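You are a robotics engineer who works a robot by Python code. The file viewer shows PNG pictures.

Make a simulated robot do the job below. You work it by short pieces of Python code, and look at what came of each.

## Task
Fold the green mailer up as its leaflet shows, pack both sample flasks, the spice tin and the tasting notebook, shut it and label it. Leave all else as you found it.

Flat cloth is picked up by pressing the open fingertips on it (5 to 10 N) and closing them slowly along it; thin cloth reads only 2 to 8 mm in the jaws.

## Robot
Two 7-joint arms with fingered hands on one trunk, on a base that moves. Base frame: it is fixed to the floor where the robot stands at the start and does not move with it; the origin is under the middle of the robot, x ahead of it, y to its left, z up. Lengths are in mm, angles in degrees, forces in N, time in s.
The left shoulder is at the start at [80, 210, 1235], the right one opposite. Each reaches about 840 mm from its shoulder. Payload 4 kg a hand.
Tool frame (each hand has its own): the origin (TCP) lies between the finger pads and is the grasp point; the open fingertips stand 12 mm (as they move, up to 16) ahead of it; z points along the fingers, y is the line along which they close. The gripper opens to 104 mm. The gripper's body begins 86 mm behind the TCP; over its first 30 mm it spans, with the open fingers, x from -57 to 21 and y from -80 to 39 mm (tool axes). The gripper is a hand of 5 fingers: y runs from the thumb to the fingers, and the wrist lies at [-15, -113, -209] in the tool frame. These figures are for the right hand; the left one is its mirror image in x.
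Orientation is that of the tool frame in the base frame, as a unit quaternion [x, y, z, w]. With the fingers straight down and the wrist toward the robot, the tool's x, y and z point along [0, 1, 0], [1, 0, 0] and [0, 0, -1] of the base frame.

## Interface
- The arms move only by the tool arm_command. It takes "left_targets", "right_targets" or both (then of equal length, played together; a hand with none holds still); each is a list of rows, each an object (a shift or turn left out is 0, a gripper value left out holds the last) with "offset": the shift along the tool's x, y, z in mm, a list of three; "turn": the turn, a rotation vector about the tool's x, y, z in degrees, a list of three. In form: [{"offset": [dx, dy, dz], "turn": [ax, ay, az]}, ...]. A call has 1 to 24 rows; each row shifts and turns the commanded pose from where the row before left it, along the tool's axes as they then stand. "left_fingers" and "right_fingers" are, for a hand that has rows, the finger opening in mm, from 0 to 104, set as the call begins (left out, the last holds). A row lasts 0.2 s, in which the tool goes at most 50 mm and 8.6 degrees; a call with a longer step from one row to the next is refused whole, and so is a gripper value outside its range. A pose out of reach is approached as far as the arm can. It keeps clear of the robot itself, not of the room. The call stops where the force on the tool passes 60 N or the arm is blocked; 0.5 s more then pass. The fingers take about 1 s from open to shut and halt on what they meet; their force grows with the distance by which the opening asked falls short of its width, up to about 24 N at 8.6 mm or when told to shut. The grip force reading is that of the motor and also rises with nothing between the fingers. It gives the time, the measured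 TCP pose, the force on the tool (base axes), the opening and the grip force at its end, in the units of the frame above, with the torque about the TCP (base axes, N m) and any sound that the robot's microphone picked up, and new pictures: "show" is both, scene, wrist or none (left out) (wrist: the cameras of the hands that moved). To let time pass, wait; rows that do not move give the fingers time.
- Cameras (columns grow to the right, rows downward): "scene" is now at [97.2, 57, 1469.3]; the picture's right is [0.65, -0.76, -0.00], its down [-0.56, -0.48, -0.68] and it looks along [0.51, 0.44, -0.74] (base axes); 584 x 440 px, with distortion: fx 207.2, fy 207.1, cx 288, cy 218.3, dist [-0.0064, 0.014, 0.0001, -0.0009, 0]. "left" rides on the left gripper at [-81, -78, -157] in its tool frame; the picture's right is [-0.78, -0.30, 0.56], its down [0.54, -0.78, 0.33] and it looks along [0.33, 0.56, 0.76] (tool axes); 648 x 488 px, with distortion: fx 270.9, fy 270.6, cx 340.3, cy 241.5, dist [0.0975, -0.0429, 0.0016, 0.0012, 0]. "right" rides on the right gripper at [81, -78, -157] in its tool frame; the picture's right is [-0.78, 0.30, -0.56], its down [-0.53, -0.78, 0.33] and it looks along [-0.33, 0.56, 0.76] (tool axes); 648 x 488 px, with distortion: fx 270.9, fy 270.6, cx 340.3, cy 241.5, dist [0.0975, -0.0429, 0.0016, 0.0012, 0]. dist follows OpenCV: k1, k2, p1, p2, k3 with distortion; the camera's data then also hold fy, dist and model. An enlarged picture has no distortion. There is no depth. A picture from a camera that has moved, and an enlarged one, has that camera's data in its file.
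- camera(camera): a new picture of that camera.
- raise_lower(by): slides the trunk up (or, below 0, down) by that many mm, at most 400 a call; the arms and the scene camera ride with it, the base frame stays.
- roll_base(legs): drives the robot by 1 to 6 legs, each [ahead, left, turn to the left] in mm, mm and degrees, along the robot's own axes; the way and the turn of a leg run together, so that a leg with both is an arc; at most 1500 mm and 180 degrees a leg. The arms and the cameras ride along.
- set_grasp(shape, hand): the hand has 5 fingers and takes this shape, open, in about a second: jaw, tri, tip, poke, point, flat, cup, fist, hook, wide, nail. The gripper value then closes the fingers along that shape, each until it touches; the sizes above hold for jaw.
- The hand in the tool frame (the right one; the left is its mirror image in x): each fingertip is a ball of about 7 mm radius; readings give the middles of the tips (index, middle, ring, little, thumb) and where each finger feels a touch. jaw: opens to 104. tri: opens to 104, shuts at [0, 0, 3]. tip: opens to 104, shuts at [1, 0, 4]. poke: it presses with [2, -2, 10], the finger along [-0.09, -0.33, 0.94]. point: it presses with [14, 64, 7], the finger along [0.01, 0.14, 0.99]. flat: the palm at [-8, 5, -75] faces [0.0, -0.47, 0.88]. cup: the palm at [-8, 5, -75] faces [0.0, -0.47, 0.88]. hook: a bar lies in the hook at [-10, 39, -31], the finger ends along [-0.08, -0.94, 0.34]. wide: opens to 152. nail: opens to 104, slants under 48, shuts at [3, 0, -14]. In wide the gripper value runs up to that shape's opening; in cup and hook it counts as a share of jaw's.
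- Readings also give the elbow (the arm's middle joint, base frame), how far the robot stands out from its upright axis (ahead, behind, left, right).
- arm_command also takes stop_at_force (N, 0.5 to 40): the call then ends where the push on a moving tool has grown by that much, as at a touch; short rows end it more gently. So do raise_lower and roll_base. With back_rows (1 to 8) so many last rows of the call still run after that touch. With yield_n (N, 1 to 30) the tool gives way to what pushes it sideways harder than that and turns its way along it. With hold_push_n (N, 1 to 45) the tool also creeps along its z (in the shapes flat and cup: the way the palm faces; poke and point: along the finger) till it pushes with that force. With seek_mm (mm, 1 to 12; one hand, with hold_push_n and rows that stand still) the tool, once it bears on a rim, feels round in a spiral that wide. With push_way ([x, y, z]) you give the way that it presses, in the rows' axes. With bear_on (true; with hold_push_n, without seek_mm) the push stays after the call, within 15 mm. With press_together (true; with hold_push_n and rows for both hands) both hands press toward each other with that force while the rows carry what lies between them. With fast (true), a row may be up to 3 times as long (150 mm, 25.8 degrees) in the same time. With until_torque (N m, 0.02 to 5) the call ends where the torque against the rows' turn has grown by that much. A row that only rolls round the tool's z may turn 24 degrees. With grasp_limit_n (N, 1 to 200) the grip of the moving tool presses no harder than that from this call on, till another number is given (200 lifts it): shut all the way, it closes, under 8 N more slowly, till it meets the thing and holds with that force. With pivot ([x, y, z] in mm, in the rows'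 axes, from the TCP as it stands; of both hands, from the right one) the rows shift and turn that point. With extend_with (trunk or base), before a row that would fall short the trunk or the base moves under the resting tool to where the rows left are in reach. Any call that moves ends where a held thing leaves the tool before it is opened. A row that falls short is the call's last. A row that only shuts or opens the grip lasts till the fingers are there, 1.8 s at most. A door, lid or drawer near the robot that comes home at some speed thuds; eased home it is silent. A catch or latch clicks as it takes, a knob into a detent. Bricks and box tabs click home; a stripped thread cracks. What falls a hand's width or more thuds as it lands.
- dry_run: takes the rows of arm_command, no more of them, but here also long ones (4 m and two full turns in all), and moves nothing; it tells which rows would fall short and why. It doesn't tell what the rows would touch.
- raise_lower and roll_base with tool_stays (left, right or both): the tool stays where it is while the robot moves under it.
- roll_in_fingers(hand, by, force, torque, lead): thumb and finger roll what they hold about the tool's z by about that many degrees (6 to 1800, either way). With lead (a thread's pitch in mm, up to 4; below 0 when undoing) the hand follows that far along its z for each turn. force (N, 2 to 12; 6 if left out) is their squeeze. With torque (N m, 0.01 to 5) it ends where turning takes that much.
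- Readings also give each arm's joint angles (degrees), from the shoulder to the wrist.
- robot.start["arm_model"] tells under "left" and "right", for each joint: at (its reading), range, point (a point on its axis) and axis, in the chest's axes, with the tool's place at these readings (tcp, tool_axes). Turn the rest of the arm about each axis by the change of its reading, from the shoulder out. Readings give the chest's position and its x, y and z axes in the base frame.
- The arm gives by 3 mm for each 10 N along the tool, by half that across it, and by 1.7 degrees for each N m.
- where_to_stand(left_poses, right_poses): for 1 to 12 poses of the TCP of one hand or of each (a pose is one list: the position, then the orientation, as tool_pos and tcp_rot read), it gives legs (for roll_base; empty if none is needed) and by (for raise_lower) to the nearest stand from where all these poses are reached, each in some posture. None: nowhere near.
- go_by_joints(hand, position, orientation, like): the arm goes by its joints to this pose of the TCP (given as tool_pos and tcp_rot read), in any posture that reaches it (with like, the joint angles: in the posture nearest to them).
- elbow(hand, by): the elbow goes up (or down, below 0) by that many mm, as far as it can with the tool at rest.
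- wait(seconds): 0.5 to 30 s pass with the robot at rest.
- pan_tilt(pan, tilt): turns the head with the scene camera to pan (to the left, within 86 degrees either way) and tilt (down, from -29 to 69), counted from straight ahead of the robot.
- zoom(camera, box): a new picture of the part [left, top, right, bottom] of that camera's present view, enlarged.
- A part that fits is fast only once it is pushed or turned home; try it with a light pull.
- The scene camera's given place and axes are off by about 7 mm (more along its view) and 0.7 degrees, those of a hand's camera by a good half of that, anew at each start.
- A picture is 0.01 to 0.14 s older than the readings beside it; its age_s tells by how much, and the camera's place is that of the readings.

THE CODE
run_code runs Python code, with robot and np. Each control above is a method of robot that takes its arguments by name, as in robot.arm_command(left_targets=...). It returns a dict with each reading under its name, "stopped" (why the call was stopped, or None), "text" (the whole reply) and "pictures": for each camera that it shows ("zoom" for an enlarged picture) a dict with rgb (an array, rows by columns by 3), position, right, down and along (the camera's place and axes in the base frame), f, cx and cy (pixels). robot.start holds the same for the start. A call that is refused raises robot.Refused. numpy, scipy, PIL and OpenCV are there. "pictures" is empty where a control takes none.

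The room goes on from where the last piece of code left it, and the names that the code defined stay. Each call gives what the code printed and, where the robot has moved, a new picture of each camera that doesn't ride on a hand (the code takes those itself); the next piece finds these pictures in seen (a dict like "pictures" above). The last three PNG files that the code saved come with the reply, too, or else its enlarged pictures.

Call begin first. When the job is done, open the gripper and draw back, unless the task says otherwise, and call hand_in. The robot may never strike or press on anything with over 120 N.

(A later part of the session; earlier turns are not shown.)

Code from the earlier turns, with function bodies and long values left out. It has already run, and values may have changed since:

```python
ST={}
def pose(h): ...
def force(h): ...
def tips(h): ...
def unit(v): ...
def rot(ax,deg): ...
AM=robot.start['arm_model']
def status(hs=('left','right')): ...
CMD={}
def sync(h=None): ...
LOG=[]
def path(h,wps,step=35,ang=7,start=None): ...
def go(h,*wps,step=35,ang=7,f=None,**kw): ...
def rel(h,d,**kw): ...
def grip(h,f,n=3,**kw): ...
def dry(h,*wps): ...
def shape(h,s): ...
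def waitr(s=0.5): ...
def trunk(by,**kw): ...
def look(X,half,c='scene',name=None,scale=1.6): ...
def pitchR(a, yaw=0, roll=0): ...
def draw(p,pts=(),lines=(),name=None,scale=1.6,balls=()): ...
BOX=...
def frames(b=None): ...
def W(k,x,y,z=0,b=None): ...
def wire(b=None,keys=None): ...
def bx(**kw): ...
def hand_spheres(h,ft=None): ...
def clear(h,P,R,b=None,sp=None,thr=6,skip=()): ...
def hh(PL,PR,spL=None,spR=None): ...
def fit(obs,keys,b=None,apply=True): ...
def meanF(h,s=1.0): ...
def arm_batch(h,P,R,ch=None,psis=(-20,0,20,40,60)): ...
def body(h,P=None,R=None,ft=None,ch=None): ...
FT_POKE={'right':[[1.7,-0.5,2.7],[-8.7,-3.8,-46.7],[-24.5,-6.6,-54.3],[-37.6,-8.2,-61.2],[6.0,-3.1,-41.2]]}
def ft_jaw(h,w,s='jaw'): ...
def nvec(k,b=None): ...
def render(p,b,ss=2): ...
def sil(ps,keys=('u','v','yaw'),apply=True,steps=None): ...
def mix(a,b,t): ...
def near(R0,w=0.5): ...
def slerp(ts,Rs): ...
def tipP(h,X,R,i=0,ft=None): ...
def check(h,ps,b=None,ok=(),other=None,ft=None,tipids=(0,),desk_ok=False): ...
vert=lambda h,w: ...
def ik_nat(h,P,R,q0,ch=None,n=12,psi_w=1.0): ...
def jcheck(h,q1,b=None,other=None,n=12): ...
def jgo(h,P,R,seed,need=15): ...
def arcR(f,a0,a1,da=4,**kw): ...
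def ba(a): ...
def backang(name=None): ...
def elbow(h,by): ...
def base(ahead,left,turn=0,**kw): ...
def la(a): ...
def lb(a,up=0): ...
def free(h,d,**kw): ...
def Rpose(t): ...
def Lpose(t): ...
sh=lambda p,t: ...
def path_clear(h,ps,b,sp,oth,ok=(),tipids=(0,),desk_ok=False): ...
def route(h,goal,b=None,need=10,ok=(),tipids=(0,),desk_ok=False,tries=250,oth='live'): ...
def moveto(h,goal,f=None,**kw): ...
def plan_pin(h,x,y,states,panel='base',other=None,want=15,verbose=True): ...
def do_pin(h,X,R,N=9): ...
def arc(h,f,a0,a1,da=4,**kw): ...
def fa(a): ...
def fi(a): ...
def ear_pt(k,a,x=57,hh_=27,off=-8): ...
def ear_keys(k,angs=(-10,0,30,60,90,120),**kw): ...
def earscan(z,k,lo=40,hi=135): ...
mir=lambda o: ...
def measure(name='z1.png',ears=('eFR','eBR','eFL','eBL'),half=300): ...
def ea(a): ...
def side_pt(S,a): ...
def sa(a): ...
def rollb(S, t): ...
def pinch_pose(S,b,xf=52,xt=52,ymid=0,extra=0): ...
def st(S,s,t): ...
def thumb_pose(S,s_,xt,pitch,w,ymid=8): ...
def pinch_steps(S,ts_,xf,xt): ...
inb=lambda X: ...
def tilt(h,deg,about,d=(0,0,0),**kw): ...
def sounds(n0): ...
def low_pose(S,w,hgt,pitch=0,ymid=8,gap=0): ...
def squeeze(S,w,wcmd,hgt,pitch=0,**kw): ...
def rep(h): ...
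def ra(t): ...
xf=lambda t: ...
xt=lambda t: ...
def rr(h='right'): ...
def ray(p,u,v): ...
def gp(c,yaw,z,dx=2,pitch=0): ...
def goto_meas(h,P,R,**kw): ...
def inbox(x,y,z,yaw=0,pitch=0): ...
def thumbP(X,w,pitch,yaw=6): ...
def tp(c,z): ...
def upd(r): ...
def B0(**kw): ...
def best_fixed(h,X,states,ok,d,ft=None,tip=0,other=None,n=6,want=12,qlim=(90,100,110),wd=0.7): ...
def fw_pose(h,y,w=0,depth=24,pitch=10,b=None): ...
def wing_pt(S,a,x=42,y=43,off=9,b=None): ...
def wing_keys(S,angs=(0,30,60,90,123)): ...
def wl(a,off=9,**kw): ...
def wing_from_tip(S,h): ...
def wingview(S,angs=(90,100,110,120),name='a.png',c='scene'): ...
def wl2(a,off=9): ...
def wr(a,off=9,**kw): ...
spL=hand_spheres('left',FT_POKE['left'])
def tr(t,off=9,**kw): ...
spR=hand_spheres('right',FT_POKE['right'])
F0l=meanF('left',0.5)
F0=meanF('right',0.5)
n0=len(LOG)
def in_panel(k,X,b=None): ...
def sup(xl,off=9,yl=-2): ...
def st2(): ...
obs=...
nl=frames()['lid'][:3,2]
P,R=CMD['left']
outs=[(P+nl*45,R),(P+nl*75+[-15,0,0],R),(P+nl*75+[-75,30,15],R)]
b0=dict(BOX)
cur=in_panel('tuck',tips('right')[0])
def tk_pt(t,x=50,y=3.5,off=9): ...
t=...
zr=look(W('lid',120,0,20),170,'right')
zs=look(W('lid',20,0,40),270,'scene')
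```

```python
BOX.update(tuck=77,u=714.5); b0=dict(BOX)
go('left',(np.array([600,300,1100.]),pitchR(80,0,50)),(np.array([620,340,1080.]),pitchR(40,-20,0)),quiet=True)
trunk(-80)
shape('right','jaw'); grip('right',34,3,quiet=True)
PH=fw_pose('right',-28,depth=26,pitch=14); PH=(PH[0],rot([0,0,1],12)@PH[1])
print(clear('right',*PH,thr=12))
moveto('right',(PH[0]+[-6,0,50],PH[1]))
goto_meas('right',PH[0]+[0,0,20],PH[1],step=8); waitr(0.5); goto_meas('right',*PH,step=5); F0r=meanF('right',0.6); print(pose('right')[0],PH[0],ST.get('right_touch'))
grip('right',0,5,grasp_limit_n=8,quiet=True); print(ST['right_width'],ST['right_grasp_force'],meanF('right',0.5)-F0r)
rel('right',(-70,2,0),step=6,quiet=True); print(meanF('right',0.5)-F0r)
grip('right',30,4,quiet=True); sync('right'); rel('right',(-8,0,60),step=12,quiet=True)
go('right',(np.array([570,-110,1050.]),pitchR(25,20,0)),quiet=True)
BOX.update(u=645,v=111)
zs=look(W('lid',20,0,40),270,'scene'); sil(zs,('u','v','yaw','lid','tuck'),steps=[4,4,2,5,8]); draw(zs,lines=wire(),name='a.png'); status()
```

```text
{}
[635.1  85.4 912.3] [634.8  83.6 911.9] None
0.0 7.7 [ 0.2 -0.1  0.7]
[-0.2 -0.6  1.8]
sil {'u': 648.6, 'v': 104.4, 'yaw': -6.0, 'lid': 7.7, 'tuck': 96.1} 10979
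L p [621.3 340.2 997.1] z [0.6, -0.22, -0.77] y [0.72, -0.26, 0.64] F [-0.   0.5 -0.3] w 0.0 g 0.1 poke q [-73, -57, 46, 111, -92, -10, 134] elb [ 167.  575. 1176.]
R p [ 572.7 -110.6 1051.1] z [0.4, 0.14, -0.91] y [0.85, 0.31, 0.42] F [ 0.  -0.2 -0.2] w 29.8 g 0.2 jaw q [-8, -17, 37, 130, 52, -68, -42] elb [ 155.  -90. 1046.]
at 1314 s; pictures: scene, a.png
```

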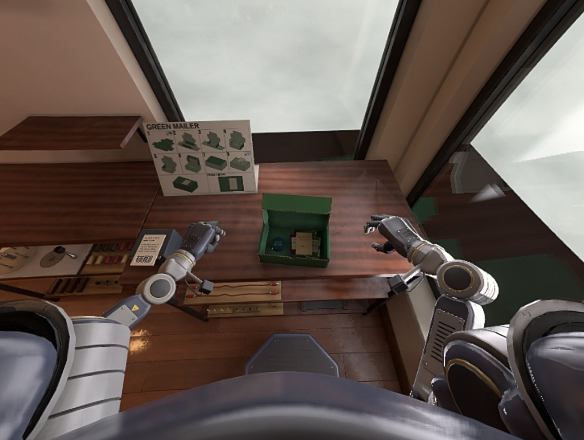

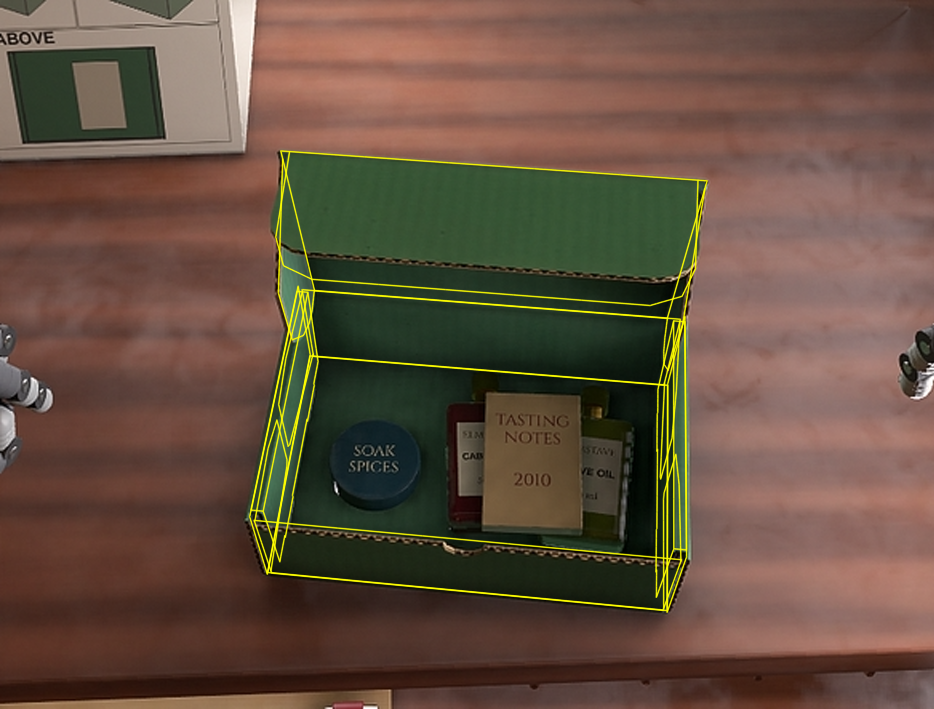

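```python
BOX.update(tuck=77)
go('left',(np.array([700,350,1060.]),pitchR(15,-25,0)),quiet=True); elbow('left',-200); sync(); status()
z1=look(W('base',-40,100,75),75,'scene'); draw(z1,lines=wire(keys=('front','b1L','wingL','back')),name='a.png')
z2=look(W('base',-40,-100,75),75,'scene'); draw(z2,lines=wire(keys=('front','b1R','wingR','back')),name='b.png')
z3=look(W('base',0,0,100),190,'right'); draw(z3,lines=wire(),name='c.png')
```

```text
elbow left [ 300.4  542.5 1117.6] [-106.  -46.  102.  106.   53.  -58.   -5.] None
L p [ 700.2  349.6 1058.9] z [0.23, -0.11, -0.97] y [0.88, -0.41, 0.26] F [-0.2 -1.3 -0.4] w 0.0 g 0.1 poke q [-106, -46, 102, 106, 53, -58, -5] elb [ 300.  542. 1118.]
R p [ 573.2 -109.1 1050.8] z [0.39, 0.14, -0.91] y [0.85, 0.31, 0.42] F [0.9 1.  0.2] w 29.8 g 0.1 jaw q [-8, -17, 37, 130, 52, -68, -42] elb [ 155.  -92. 1046.]
at 1317 s; pictures: scene, a.png, b.png, c.png
```

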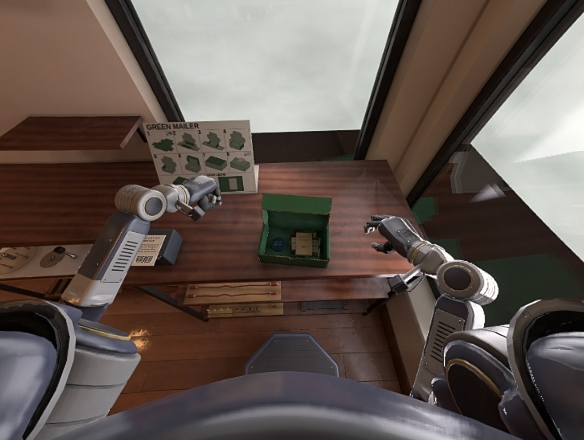

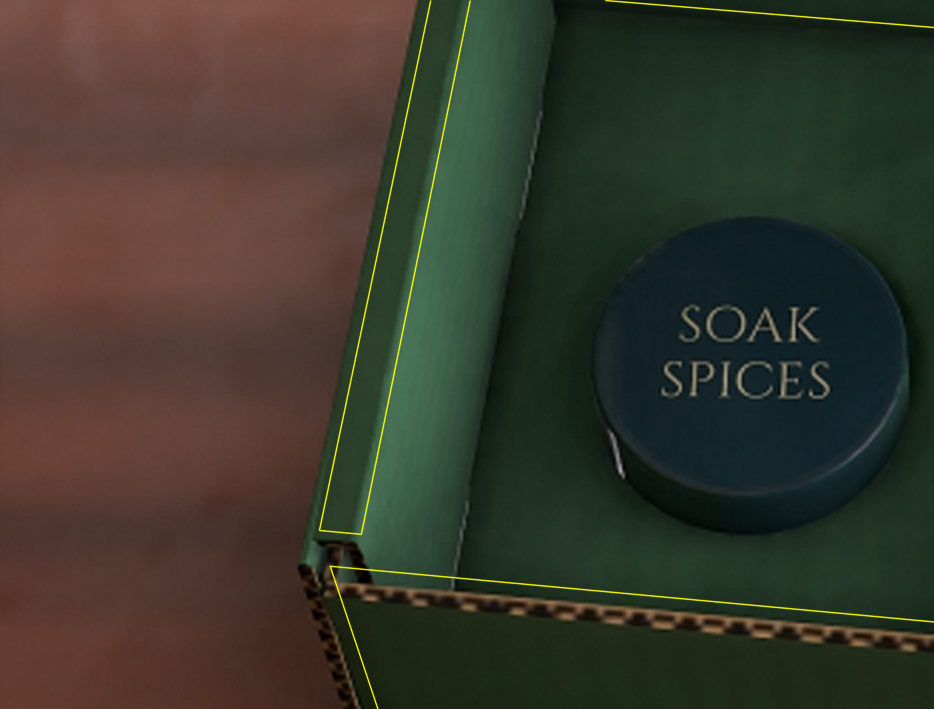

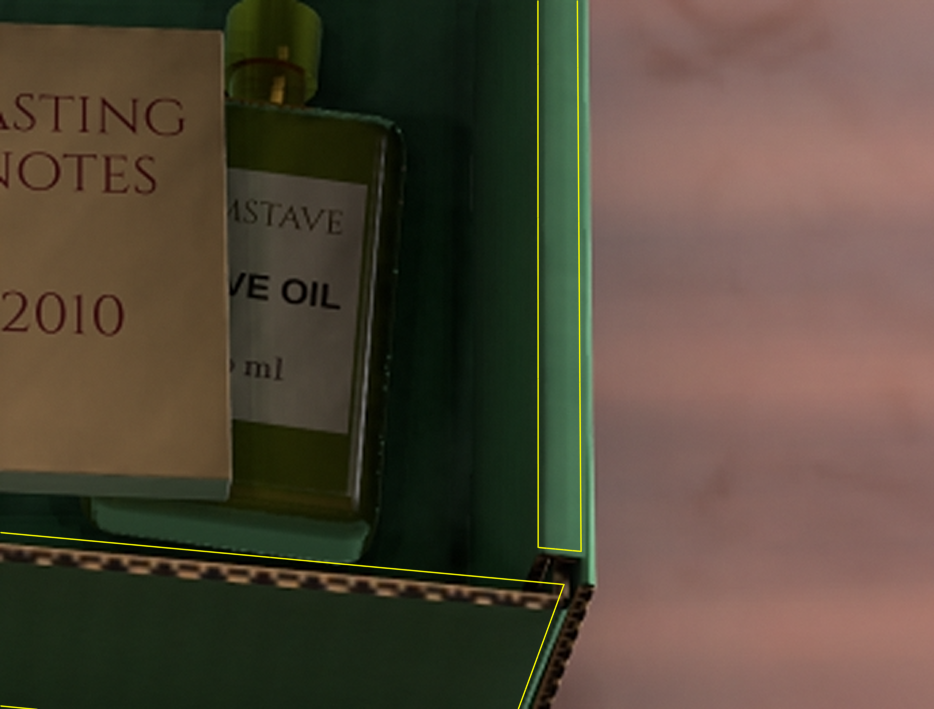

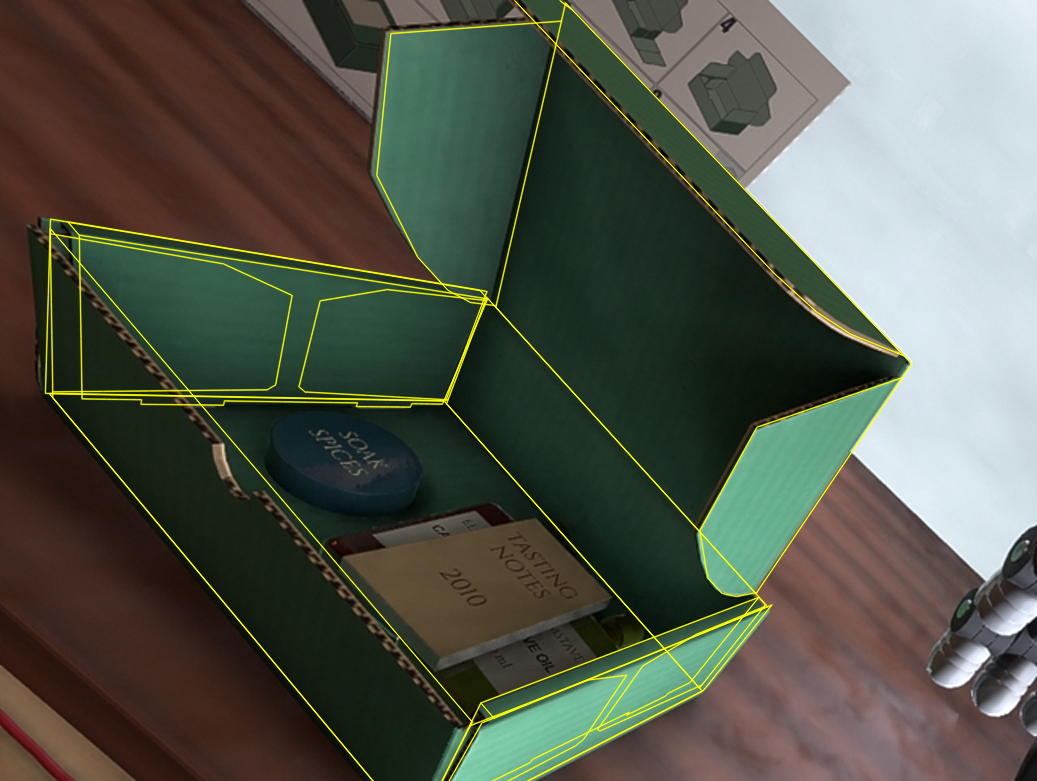

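```python
BOX.update(front=86.5,u=647.3)
go('left',(np.array([790,350,1040.]),pitchR(15,-25,0)),quiet=True); status(['left']); elbow('left',-200); sync(); status(['left'])
```

```text
off target left [-78.1   0.2  17.2] 0.2
L p [ 711.9  350.2 1057.2] z [0.23, -0.11, -0.97] y [0.88, -0.41, 0.26] F [-0.3  0.5  1.1] w 0.0 g 0.0 poke q [-106, -60, 91, 104, 58, -46, 4] elb [ 315.  585. 1180.]
elbow left [ 314.9  585.  1179.9] [-106.  -60.   91.  104.   58.  -46.    4.] None
L p [ 710.8  349.6 1057.4] z [0.23, -0.11, -0.97] y [0.88, -0.41, 0.26] F [-0.3  0.1 -0.1] w 0.0 g 0.0 poke q [-106, -60, 91, 104, 58, -46, 4] elb [ 315.  585. 1180.]
at 1319 s; pictures: scene
```

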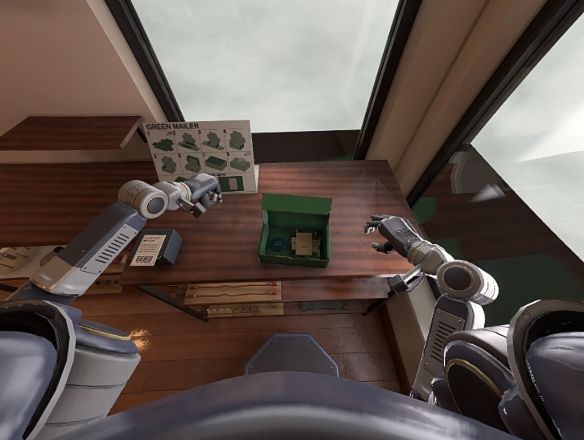

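```python
print(np.array(AM['left']['range']).round())
go('left',(np.array([560,350,1030.]),pitchR(20,-20,0)),quiet=True); status(['left']); elbow('left',-200); sync(); status(['left'])
```

```text
[[-107.  107.]
 [ -66.  124.]
 [-147.  147.]
 [   2.  147.]
 [-164.  164.]
 [-115.  115.]
 [-172.  172.]]
L p [ 560.9  350.7 1029.7] z [0.32, -0.12, -0.94] y [0.88, -0.32, 0.34] F [-0.4  0.1 -0.3] w 0.0 g 0.0 poke q [-56, -49, 58, 129, 47, -39, -8] elb [ 114.  515. 1140.]
elbow left [ 153.9  325.3 1047.1] [ -3. -18.  31. 129.  48. -70. -42.] None
L p [ 561.3  350.8 1029.4] z [0.32, -0.12, -0.94] y [0.88, -0.32, 0.34] F [-0.2  0.1 -0.7] w 0.0 g 0.0 poke q [-3, -18, 31, 129, 48, -70, -42] elb [ 154.  325. 1047.]
at 1322 s; pictures: scene
```

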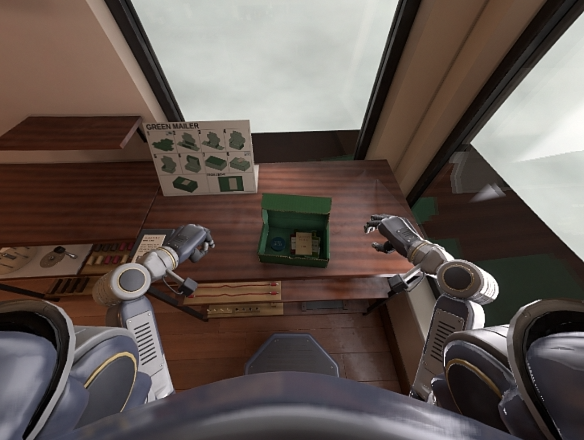

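```python
b0=dict(BOX)
RfC=slerp((8,60),[pitchR(12,-35,-10),pitchR(38,-35,-10)])
def cl_pt(l,off=9,x=15,y=10): return W('tuck',x,y,-off,B0(lid=l,tuck=79))
def lc(l,off=9): return tipP('left',cl_pt(l,off),RfC(l),0,FT_POKE['left'])
for l in (8,30,60): print(l,clear('left',*lc(l),B0(lid=l,tuck=79),sp=spL,thr=10),arm_batch('left',lc(l)[0][None],lc(l)[1][None])[3].round())
moveto('left',lc(7.7,30)); F0=meanF('left',0.6); n0=len(LOG); status(['left'])
go('left',lc(7.7,9),step=4,quiet=True); print(meanF('left',0.5)-F0,ST.get('left_touch'))
go('left',lc(7.7,7),step=2,quiet=True); print(meanF('left',0.5)-F0,ST.get('left_touch'))
prev=7.7
for l in (14,22,35):
    arc('left',lambda a:lc(a,7),prev,l,da=2); prev=l; F=meanF('left',0.5)-F0; print(l,F,(tips('left')[0]-cl_pt(l)).round(1),ST.get('left_touch'))
    if np.linalg.norm(F)>12: break
BOX.update(lid=prev)
zs=look(W('base',0,0,90),240,'scene'); draw(zs,lines=wire(),name='a.png')
z3=look(W('base',0,0,100),190,'right'); draw(z3,lines=wire(),name='c.png')
```

```text
8 {('lid', 0): 9.5, ('tuck', 10): 6.4, ('tuck', 0): 1.0} [[  9. -88.  11.]]
30 {('lid', 10): 9.8, ('lid', 0): 9.5, ('tuck', 10): 5.8, ('tuck', 0): 1.0} [[  1. -70.  -3.]]
60 {('lid', 10): 7.9, ('lid', 0): 9.5, ('tuck', 10): 4.6, ('tuck', 0): 1.0} [[-18. -25.  30.]]
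L p [ 690.8  111.3 1118.2] z [0.17, -0.12, -0.98] y [0.89, -0.41, 0.2] F [ 0.2  0.3 -0.2] w 0.0 g 0.1 poke q [-28, 32, 6, 106, 1, -89, -2] elb [ 386.  264. 1065.]
[-0.4 -0.   1.4] [[-4.6, 2.8, 11.1], None, None, None, None]
[-1.4  0.2  4. ] [[-6.5, 2.1, 10.9], None, None, None, None]
14 [-1.3 -1.3  4.4] [-5.   0.2  0.3] [[-4.9, 0.5, 9.6], None, None, None, None]
22 [-1.7  0.2  5.4] [ 0.7  1.5 -2.1] [[0.2, 2.5, 10.0], None, None, None, None]
35 [-2.2 -0.1  4.2] [-0.7 -0.1  1.5] [[3.5, 2.4, 9.7], None, None, None, None]
at 1334 s; pictures: scene, a.png, c.png
```

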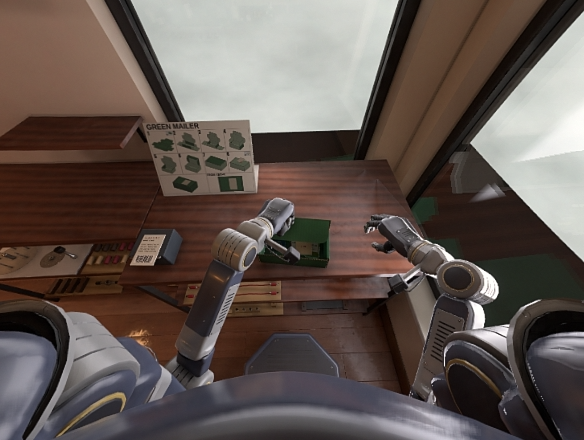

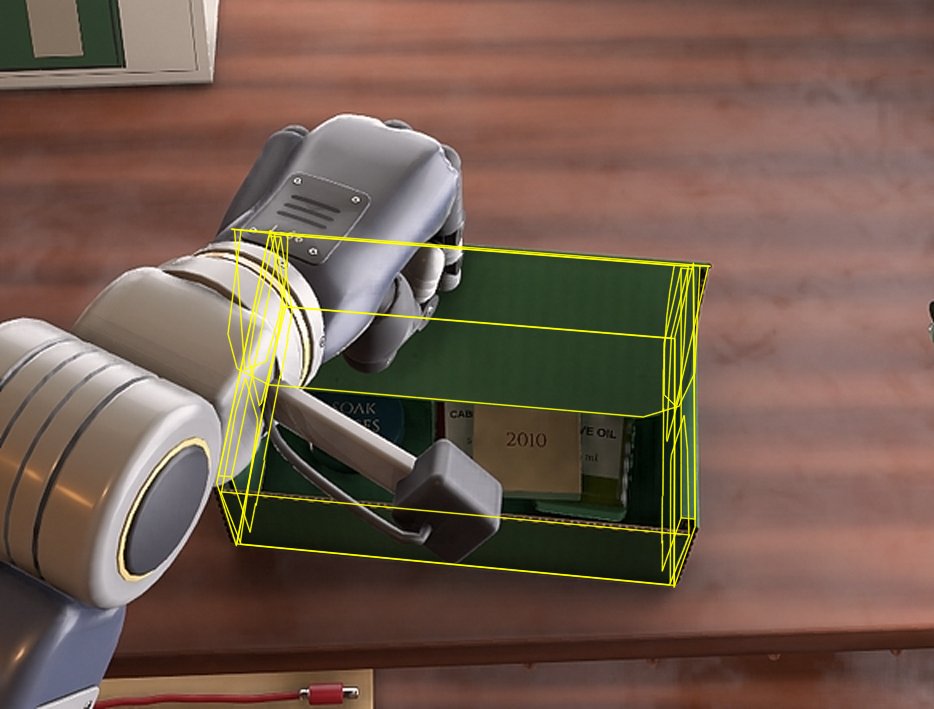

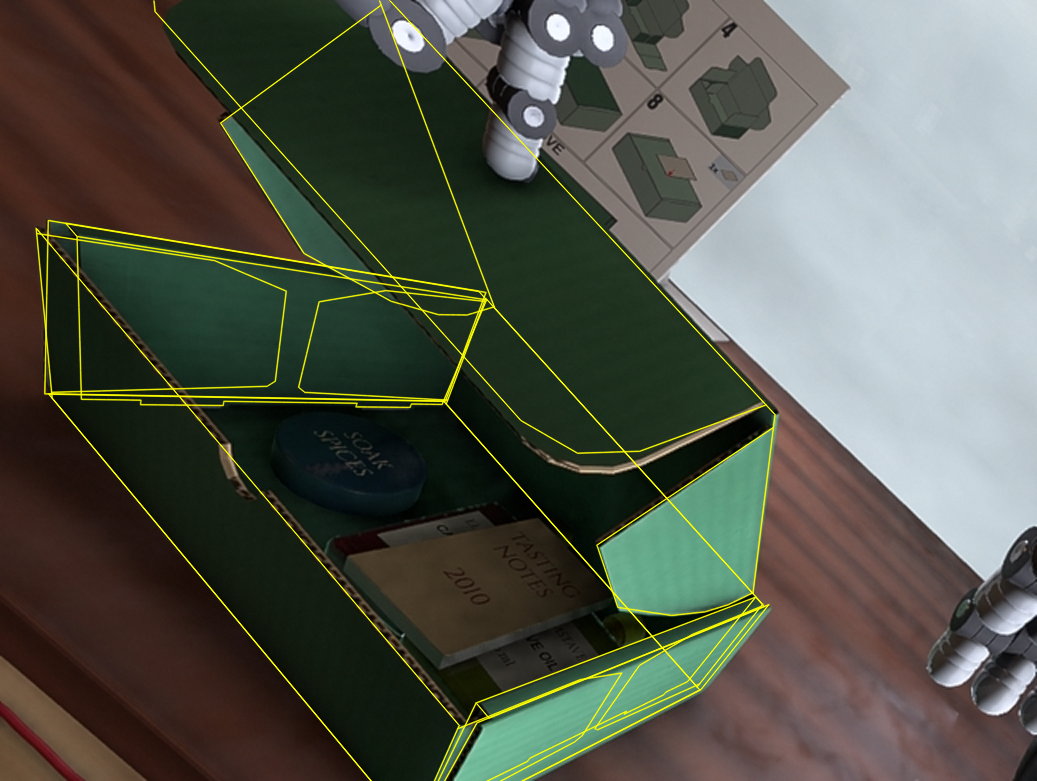

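```python
def cl_pt(l,off=9,x=15,y=10): return W('tuck',x,y,-off,B0(lid=l,tuck=81))
RfC=slerp((35,60),[CMD['left'][1],pitchR(28,-35,-10)])
for l in (43,50,57):
    arc('left',lambda a:lc(a,8.5),prev,l,da=2); prev=l; F=meanF('left',0.5)-F0; print(l,F,(tips('left')[0]-cl_pt(l)).round(1),ST.get('left_touch'))
    if np.linalg.norm(F)>12: break
BOX.update(lid=prev,tuck=81)
zs=look(W('base',0,0,90),240,'scene'); draw(zs,lines=wire(),name='a.png')
z3=look(W('base',0,0,100),190,'right'); draw(z3,lines=wire(),name='c.png')
```

```text
43 [-3.1  0.7  4.8] [ 2.1 -1.3  4.1] [[3.4, 3.5, 9.5], None, None, None, None]
50 [-0.8 -0.2  2.1] [-8.4  1.4  0.9] [[1.8, -6.9, 6.8], None, None, None, None]
57 [-1.1  1.1  1.6] [-9.   1.  -0.7] [[1.1, -7.0, 6.6], None, None, None, None]
at 1339 s; pictures: scene, a.png, c.png
```

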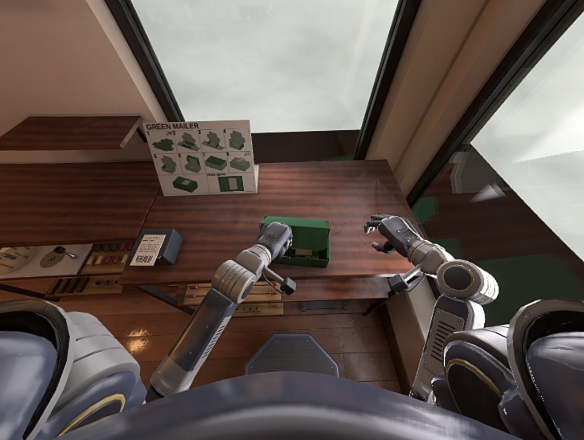

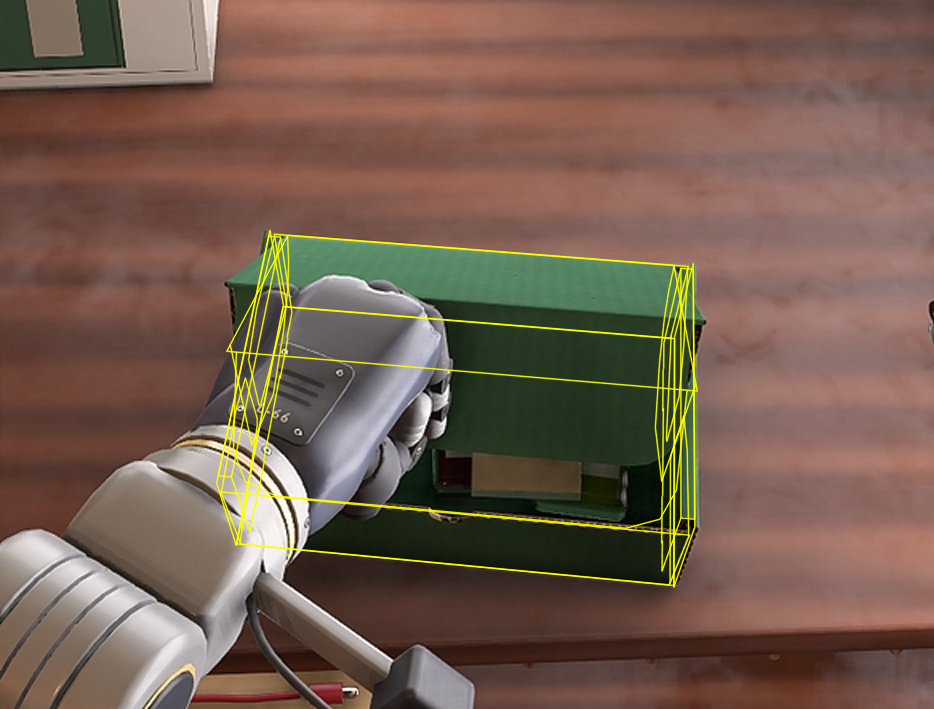

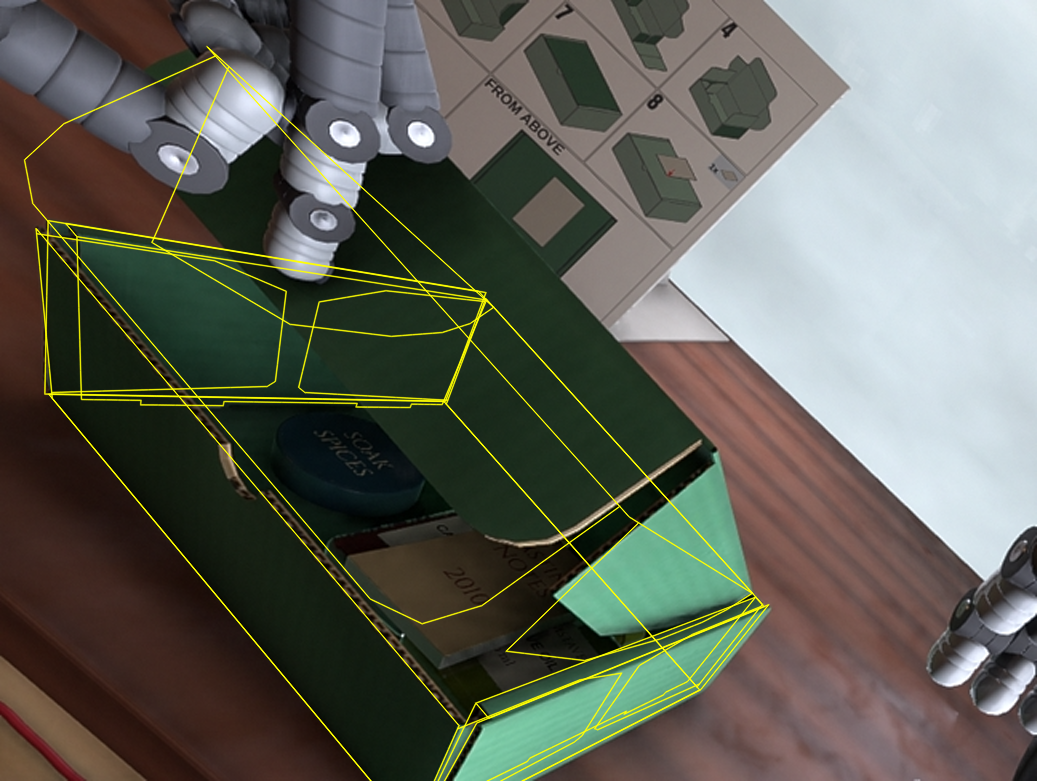

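```python
obs=[(zs,1.6,'lid',150,107.5,226,283),(zs,1.6,'lid',150,-107.5,705,322),(z3,1.6,'lid',150,-107.5,716,452),(z3,1.6,'wingR',66,120,555,596),(z3,1.6,'tuck',48,-103,562,534),(z3,1.6,'tuck',69,-82,470,532)]
fit(obs,('lid','tuck')); b0=dict(BOX); print(in_panel('tuck',tips('left')[0]))
def corner_pose(l,t,y,df=25,dt=37,of=9,ot=9,b=None):
    """fingers on the lid, thumb on the flap; returns pose and opening"""
    bb=dict(b or b0); bb.update(lid=l,tuck=t)
    A=W('lid',150-df,y,-of,bb); T=W('tuck',dt,y,-ot,bb); yy=unit(A-T); w=np.linalg.norm(A-T)-14
    xx=frames(bb)['base'][:3,1]; R=np.stack([xx,yy,np.cross(xx,yy)],1); return ((A+T)/2-R[:,2]*3.2,R),w
def finger_pose(l,y,w,pitch,df=25,of=9,b=None):
    bb=dict(b or b0); bb.update(lid=l); R=pitchR(pitch,bb['yaw'],0); A=W('lid',150-df,y,-of,bb)
    return (A-R@np.array([0,w/2+7,3.6]),R)
def pitch_of(R): return round(float(np.degrees(np.arctan2(R[2,1],np.hypot(R[0,1],R[1,1])))),1)
for l,t in ((44,82),(55,95),(62,108),(70,108)):
    Pz,w=corner_pose(l,t,-55); sp=hand_spheres('right',ft_jaw('right',w)); print(l,t,round(w,1),pitch_of(Pz[1]),Pz[0].round(),clear('right',*Pz,B0(lid=l,tuck=t),sp=sp,thr=6))
oth=body('left')
for y in (-45,-60,-70):
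    Pz=finger_pose(44,y,70,5); sp=hand_spheres('right',ft_jaw('right',70)); print(y,path_clear('right',[Pz],BOX,sp,oth,('lid',),(0,1,2))[0],hh(pose('left'),Pz,spL,sp),clear('right',*Pz,sp=sp,thr=10),arm_batch('right',Pz[0][None],Pz[1][None])[3].round())
```

```text
fit {'lid': 44.7, 'tuck': 93.3} res [0.9 0.5 1.7 2.4 3.9 1.9]
[ 53.7  10.1 -13.6]
44 82 45.1 2.7 [ 609.   53. 1033.] {('lid', 0): 1.1, ('lid', 1): 0.5, ('lid', 2): 3.1, ('tuck', 4): 1.6}
55 95 41.9 21.6 [ 594.   55. 1007.] {('lid', 0): 1.1, ('lid', 1): 0.6, ('lid', 2): 2.8, ('tuck', 4): 1.5}
62 108 37.9 36.8 [590.  55. 989.] {('lid', 0): 1.1, ('lid', 1): 0.7, ('lid', 2): 2.4, ('tuck', 4): 1.5}
70 108 37.9 44.8 [584.  56. 970.] {('lid', 0): 1.1, ('lid', 1): 0.7, ('lid', 2): 2.4, ('tuck', 4): 1.5}
-45 [14.7] (29, 20, 14) {('lid', 10): 8.8, ('lid', 0): 2.9, ('lid', 11): 8.4, ('lid', 1): 2.3, ('lid', 2): 4.8} [[-32. -93.  24.]]
-60 [14.7] (37, 21, 23) {('lid', 10): 8.8, ('lid', 0): 2.9, ('lid', 11): 8.4, ('lid', 1): 2.3, ('lid', 2): 4.8} [[-30. -93.  22.]]
-70 [8.] (42, 20, 23) {('lid', 10): 8.8, ('lid', 0): 2.9, ('lid', 11): 8.4, ('lid', 1): 2.3, ('lid', 2): 4.8, ('wingR', 2): 8.3} [[-28. -93.  21.]]
at 1339 s; pictures: none, as the robot has not moved
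```

```python
YC=-42
keysR=[finger_pose(46,YC,70,5),corner_pose(55,95,YC)[0],corner_pose(62,108,YC)[0],corner_pose(70,108,YC)[0],finger_pose(90,YC,80,15)]
bs=[body('right',*k,ft=ft_jaw('right',50)) for k in keysR]; oth=(np.concatenate([b[0] for b in bs]),np.concatenate([b[1] for b in bs]))
XB=W('back',45,YC,-9)
states=[B0(lid=l,tuck=100) for l in (44,60,90)]
RB=best_fixed('left',XB,states,('back',),(-1,0,0),other=oth,n=8,qlim=(100,100,120),wd=0.4)
```

```text
(60, -135, -150) c 4.43 clr 2.3 align 0.83 q [ 29. -79.  31.] E [ 489.  268. 1147.] W [ 777.  202. 1088.]
(60, -135, -135) c 7.27 clr -0.8 align 0.85 q [ 38. -76.  15.] E [ 481.  280. 1134.] W [ 770.  224. 1070.]
(50, -135, -150) c 7.49 clr -1.1 align 0.79 q [ 19. -81.  36.] E [ 463.  258. 1121.] W [ 753.  178. 1109.]
(50, -135, -165) c 9.09 clr -2.4 align 0.77 q [ 12. -84.  50.] E [ 478.  245. 1143.] W [ 764.  153. 1121.]
(50, -135, -135) c 10.42 clr -3.6 align 0.8 q [ 28. -77.  20.] E [ 455.  271. 1110.] W [ 748.  202. 1093.]
(10, -180, -90) c 10.64 clr -3.2 align 0.07 q [ 35. -79. -78.] E [ 498.  250. 1167.] W [ 782.  166. 1111.]
(60, -135, -120) c 11.24 clr -4.0 align 0.84 q [ 49. -73.  -5.] E [ 485.  289. 1136.] W [ 769.  243. 1047.]
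(40, -150, -150) c 11.35 clr -4.3 align 0.8 q [ 12. -80.  23.] E [ 466.  244. 1130.] W [ 752.  149. 1124.]
at 1339 s; pictures: none, as the robot has not moved
```

```python
for YC in (-42,-10):
    keysR=[corner_pose(55,95,YC)[0],corner_pose(62,108,YC)[0],corner_pose(70,108,YC)[0],finger_pose(90,YC,80,20)]
    bs=[body('right',*k,ft=ft_jaw('right',50)) for k in keysR]; oth=(np.concatenate([b[0] for b in bs]),np.concatenate([b[1] for b in bs]))
    for hx,yb in ((58,YC),(58,YC+20)):
        print('---',YC,hx,yb); best_fixed('left',W('back',hx,yb,-9),[B0(lid=l,tuck=100) for l in (52,70,90)],('back',),(-1,0,0),other=oth,n=4,qlim=(100,100,120),wd=0.4)
```

```text
--- -42 58 -42
(50, -150, -150) c 1.51 clr 7.2 align 0.88 q [ 20. -81.  20.] E [ 498.  250. 1167.] W [ 784.  167. 1122.]
(60, -135, -150) c 2.18 clr 5.6 align 0.83 q [ 29. -82.  33.] E [ 486.  268. 1143.] W [ 777.  202. 1101.]
(40, -165, -135) c 2.48 clr 5.3 align 0.79 q [ 24. -78. -10.] E [ 502.  248. 1173.] W [ 786.  164. 1124.]
(50, -150, -135) c 2.6 clr 5.0 align 0.87 q [ 30. -78.   3.] E [ 498.  263. 1162.] W [ 785.  192. 1106.]
--- -42 58 -22
(50, -150, -150) c 1.47 clr 7.2 align 0.88 q [ 21. -83.  19.] E [ 497.  260. 1160.] W [ 786.  187. 1122.]
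(40, -165, -150) c 1.84 clr 6.3 align 0.82 q [ 14. -83.   6.] E [ 490.  247. 1158.] W [ 778.  159. 1137.]
(60, -135, -150) c 2.17 clr 5.6 align 0.83 q [ 29. -83.  31.] E [ 486.  278. 1140.] W [ 779.  222. 1101.]
(40, -165, -135) c 2.43 clr 5.3 align 0.79 q [ 25. -80. -11.] E [ 500.  258. 1166.] W [ 788.  184. 1124.]
--- -10 58 -10
(40, -150, -150) c 2.06 clr 5.5 align 0.8 q [ 29. -82.  28.] E [ 476.  293. 1126.] W [ 755.  181. 1137.]
(60, -135, -150) c 2.17 clr 5.6 align 0.83 q [ 29. -84.  30.] E [ 485.  284. 1138.] W [ 780.  234. 1101.]
(50, -150, -135) c 2.56 clr 5.0 align 0.87 q [ 31. -81.   2.] E [ 497.  278. 1154.] W [ 789.  224. 1106.]
(40, -135, -150) c 2.84 clr 4.1 align 0.73 q [ 25. -82.  45.] E [ 456.  304. 1104.] W [ 730.  183. 1137.]
--- -10 58 10
(40, -150, -165) c 1.26 clr 7.4 align 0.81 q [ 22. -88.  41.] E [ 482.  288. 1133.] W [ 760.  173. 1147.]
(40, -150, -150) c 2.05 clr 5.5 align 0.8 q [ 30. -83.  26.] E [ 475.  304. 1123.] W [ 757.  201. 1137.]
(60, -135, -150) c 2.17 clr 5.6 align 0.83 q [ 47. -82.  33.] E [ 491.  319. 1140.] W [ 782.  254. 1101.]
(40, -165, -135) c 2.4 clr 5.3 align 0.79 q [ 25. -83. -13.] E [ 498.  274. 1158.] W [ 792.  215. 1124.]
at 1339 s; pictures: none, as the robot has not moved
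```

```python
YC=-38
grip('right',70,4,quiet=True)
moveto('right',finger_pose(44.7,YC,70,5,of=26)); F0r=meanF('right',0.6); status(['right'])
go('right',finger_pose(44.7,YC,70,5,of=9),step=4,quiet=True); print(meanF('right',0.5)-F0r,ST.get('right_touch'))
go('right',finger_pose(48,YC,70,6,of=8.5),step=3,quiet=True); print(meanF('right',0.5)-F0r,ST.get('right_touch'),force('left')-F0)
nt=nvec('tuck'); free('left',-nt*28+[0,8,0],step=5); print(meanF('right',0.5)-F0r,ST.get('right_touch'),ST.get('left_touch'))
go('left',(CMD['left'][0]+[10,110,25],CMD['left'][1]),step=20,quiet=True)
BOX.update(lid=48,tuck=79)
zs=look(W('base',0,0,90),240,'scene'); draw(zs,lines=wire(),name='a.png')
z3=look(W('base',0,0,100),190,'left'); draw(z3,lines=wire(),name='c.png')
```

```text
R p [ 607.9   68.8 1041.7] z [0.09, -0.01, -1.0] y [0.99, -0.11, 0.09] F [-0.6  0.  -0.3] w 69.3 g 0.0 jaw q [-32, 13, -4, 117, -26, -96, 32] elb [ 302.  -61. 1032.]
[ 1.1 -0.3  1.3] [[6.2, 37.8, 7.6], None, None, None, None]
[ 2.3 -0.3  0.9] [[5.3, 37.9, 8.4], [-11.1, 38.4, 7.8], None, None, None] [-1.9 -0.2  0.4]
[ 1.9 -0.1  0.7] [[6.3, 37.7, 8.0], [-11.3, 36.4, 7.7], None, None, None] None
at 1353 s; pictures: scene, a.png, c.png
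```

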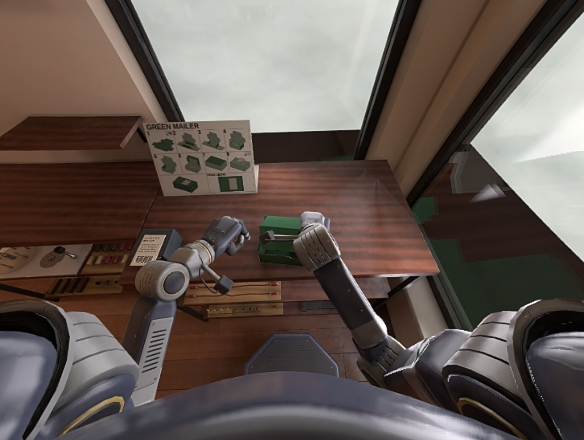

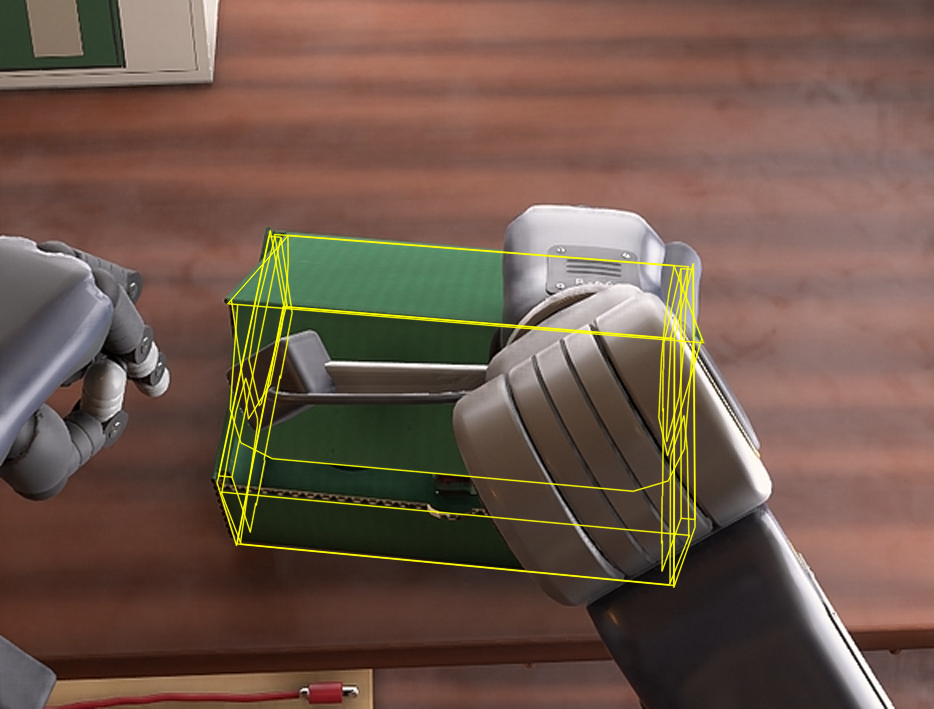

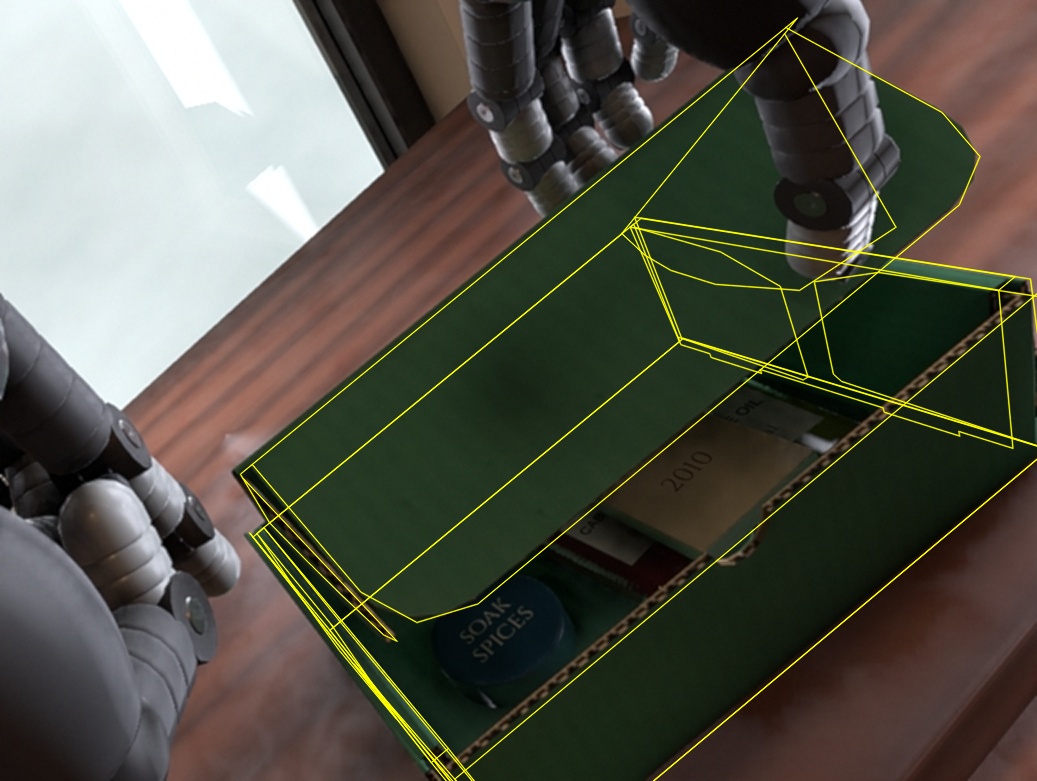

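```python
go('right',finger_pose(51,YC,70,10,of=8.5),finger_pose(54,YC,70,15,of=8.5),step=3,ang=3,quiet=True); print(meanF('right',0.5)-F0r,ST.get('right_touch'))
BOX.update(lid=54,tuck=80)
RBk=rot([0,0,1],-3)@pitchR(50,-150,-150)
def bk(off): return tipP('left',W('back',55,YC+2,-off,b0),RBk,0,FT_POKE['left'])
G=bk(28); print(clear('left',*G,sp=spL,thr=20),clear('left',*bk(9),sp=spL,thr=10))
Ls=[(np.array([640,290,1040.]),pitchR(30,-70,-60)),(np.array([730,270,1010.]),pitchR(40,-115,-115)),(np.array([765,180,985.]),RBk),(G[0]+[5,0,30],RBk),G]
ps=path('left',Ls,step=15,ang=8); c,ac=path_clear('left',ps,BOX,spL,body('right'),('back',)); print(c.round(),np.isfinite(ac).all()); print(dry('left',*Ls,bk(9))[:200])
```

```text
[ 1.3 -0.7  2.1] [[5.8, 37.1, 8.0], [-10.9, 36.6, 8.0], None, None, None]
{('back', 0): 20.0} {('back', 10): 7.1, ('back', 0): 1.0, ('back', 14): 6.3, ('lid', 14): 6.3}
[43. 44. 47. 51. 59. 68. 68. 68. 68. 69. 70. 72. 73. 64. 57. 52. 48. 48. 39. 18. 19. 20. 23. 28. 34. 31. 29. 27. 26. 23. 23. 23.] False
left hand would fall short: row 4, 5 (row 4: joint 4 at its end (1 is at the shoulder); short by 11.0 mm and 0.0 degrees; another posture of the arm reaches the last pose; with extend_with the robot l
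at 1355 s; pictures: scene
```

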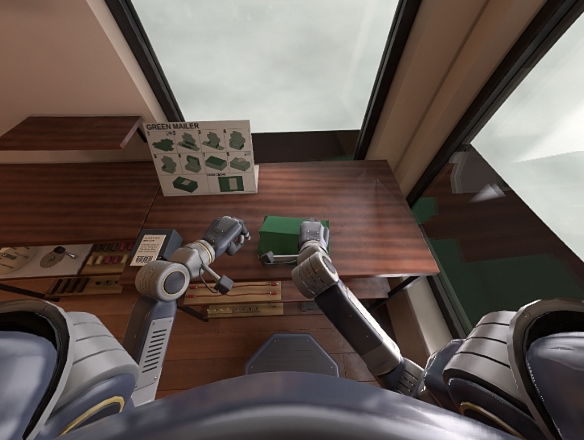

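```python
keepR=CMD['right']
trunk(-70,tool_stays='both'); status(); print(pose('right')[0]-keepR[0])
G=bk(22); Ls=[(np.array([640,290,1030.]),pitchR(30,-70,-60)),(np.array([730,270,1000.]),pitchR(40,-115,-115)),(np.array([757,180,975.]),RBk),(G[0]+[3,0,25],RBk),G]
ps=path('left',Ls,step=15,ang=8); c,ac=path_clear('left',ps,BOX,spL,body('right'),('back',)); print(c.round(),np.isfinite(ac).all()); t=dry('left',*Ls,bk(9)); print(t[:200])
if t.startswith('every') and c.min()>10:
    go('left',*Ls,step=25,quiet=True); F0=meanF('left',0.6); status(); print(in_panel('back',tips('left')[0]))
    z3=look(W('back',75,0,0),150,'left'); draw(z3,lines=wire(),name='c.png')
```

```text
L p [ 572.5  243.6 1057.4] z [0.38, -0.27, -0.89] y [0.81, -0.36, 0.46] F [ 0.3 -0.3  0.2] w 0.0 g 0.0 poke q [-36, -8, 43, 141, 35, -76, -16] elb [209. 353. 967.]
R p [ 582.3   73.4 1008.6] z [0.26, -0.02, -0.97] y [0.96, -0.1, 0.26] F [ 1.9 -0.6  0.6] w 68.8 g 0.0 jaw q [-38, 8, -8, 125, -38, -95, 36] elb [279. -75. 959.]
[-0.7  0.5  0.6]
[41. 42. 44. 49. 57. 66. 66. 65. 65. 66. 66. 67. 68. 58. 50. 43. 38. 36. 36. 26. 27. 28. 28. 25. 23. 21. 19. 18. 17. 16. 17.] True
every row is in reach
left fingertips at the last pose, as now bent (base frame): [[663.0, 310.0, 915.0], [682.0, 348.0, 945.0], [676.0, 365.0, 947.0], [674.0, 379.0, 947.0], [685.0, 332.0, 947.0]]
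L p [743.1  60.7 916.1] z [-0.68, -0.35, -0.64] y [0.72, -0.19, -0.66] F [-0.1  0.1 -0.3] w 0.0 g 0.0 poke q [-22, 66, 28, 22, -1, -88, 15] elb [ 503.  224. 1125.]
R p [ 582.1   73.3 1007.2] z [0.26, -0.02, -0.97] y [0.96, -0.1, 0.26] F [ 0.3 -0.   1.5] w 69.4 g 0.0 jaw q [-38, 8, -8, 126, -38, -95, 36] elb [279. -77. 958.]
[ 55.6 -36.8 -21.2]
at 1362 s; pictures: scene, c.png
```

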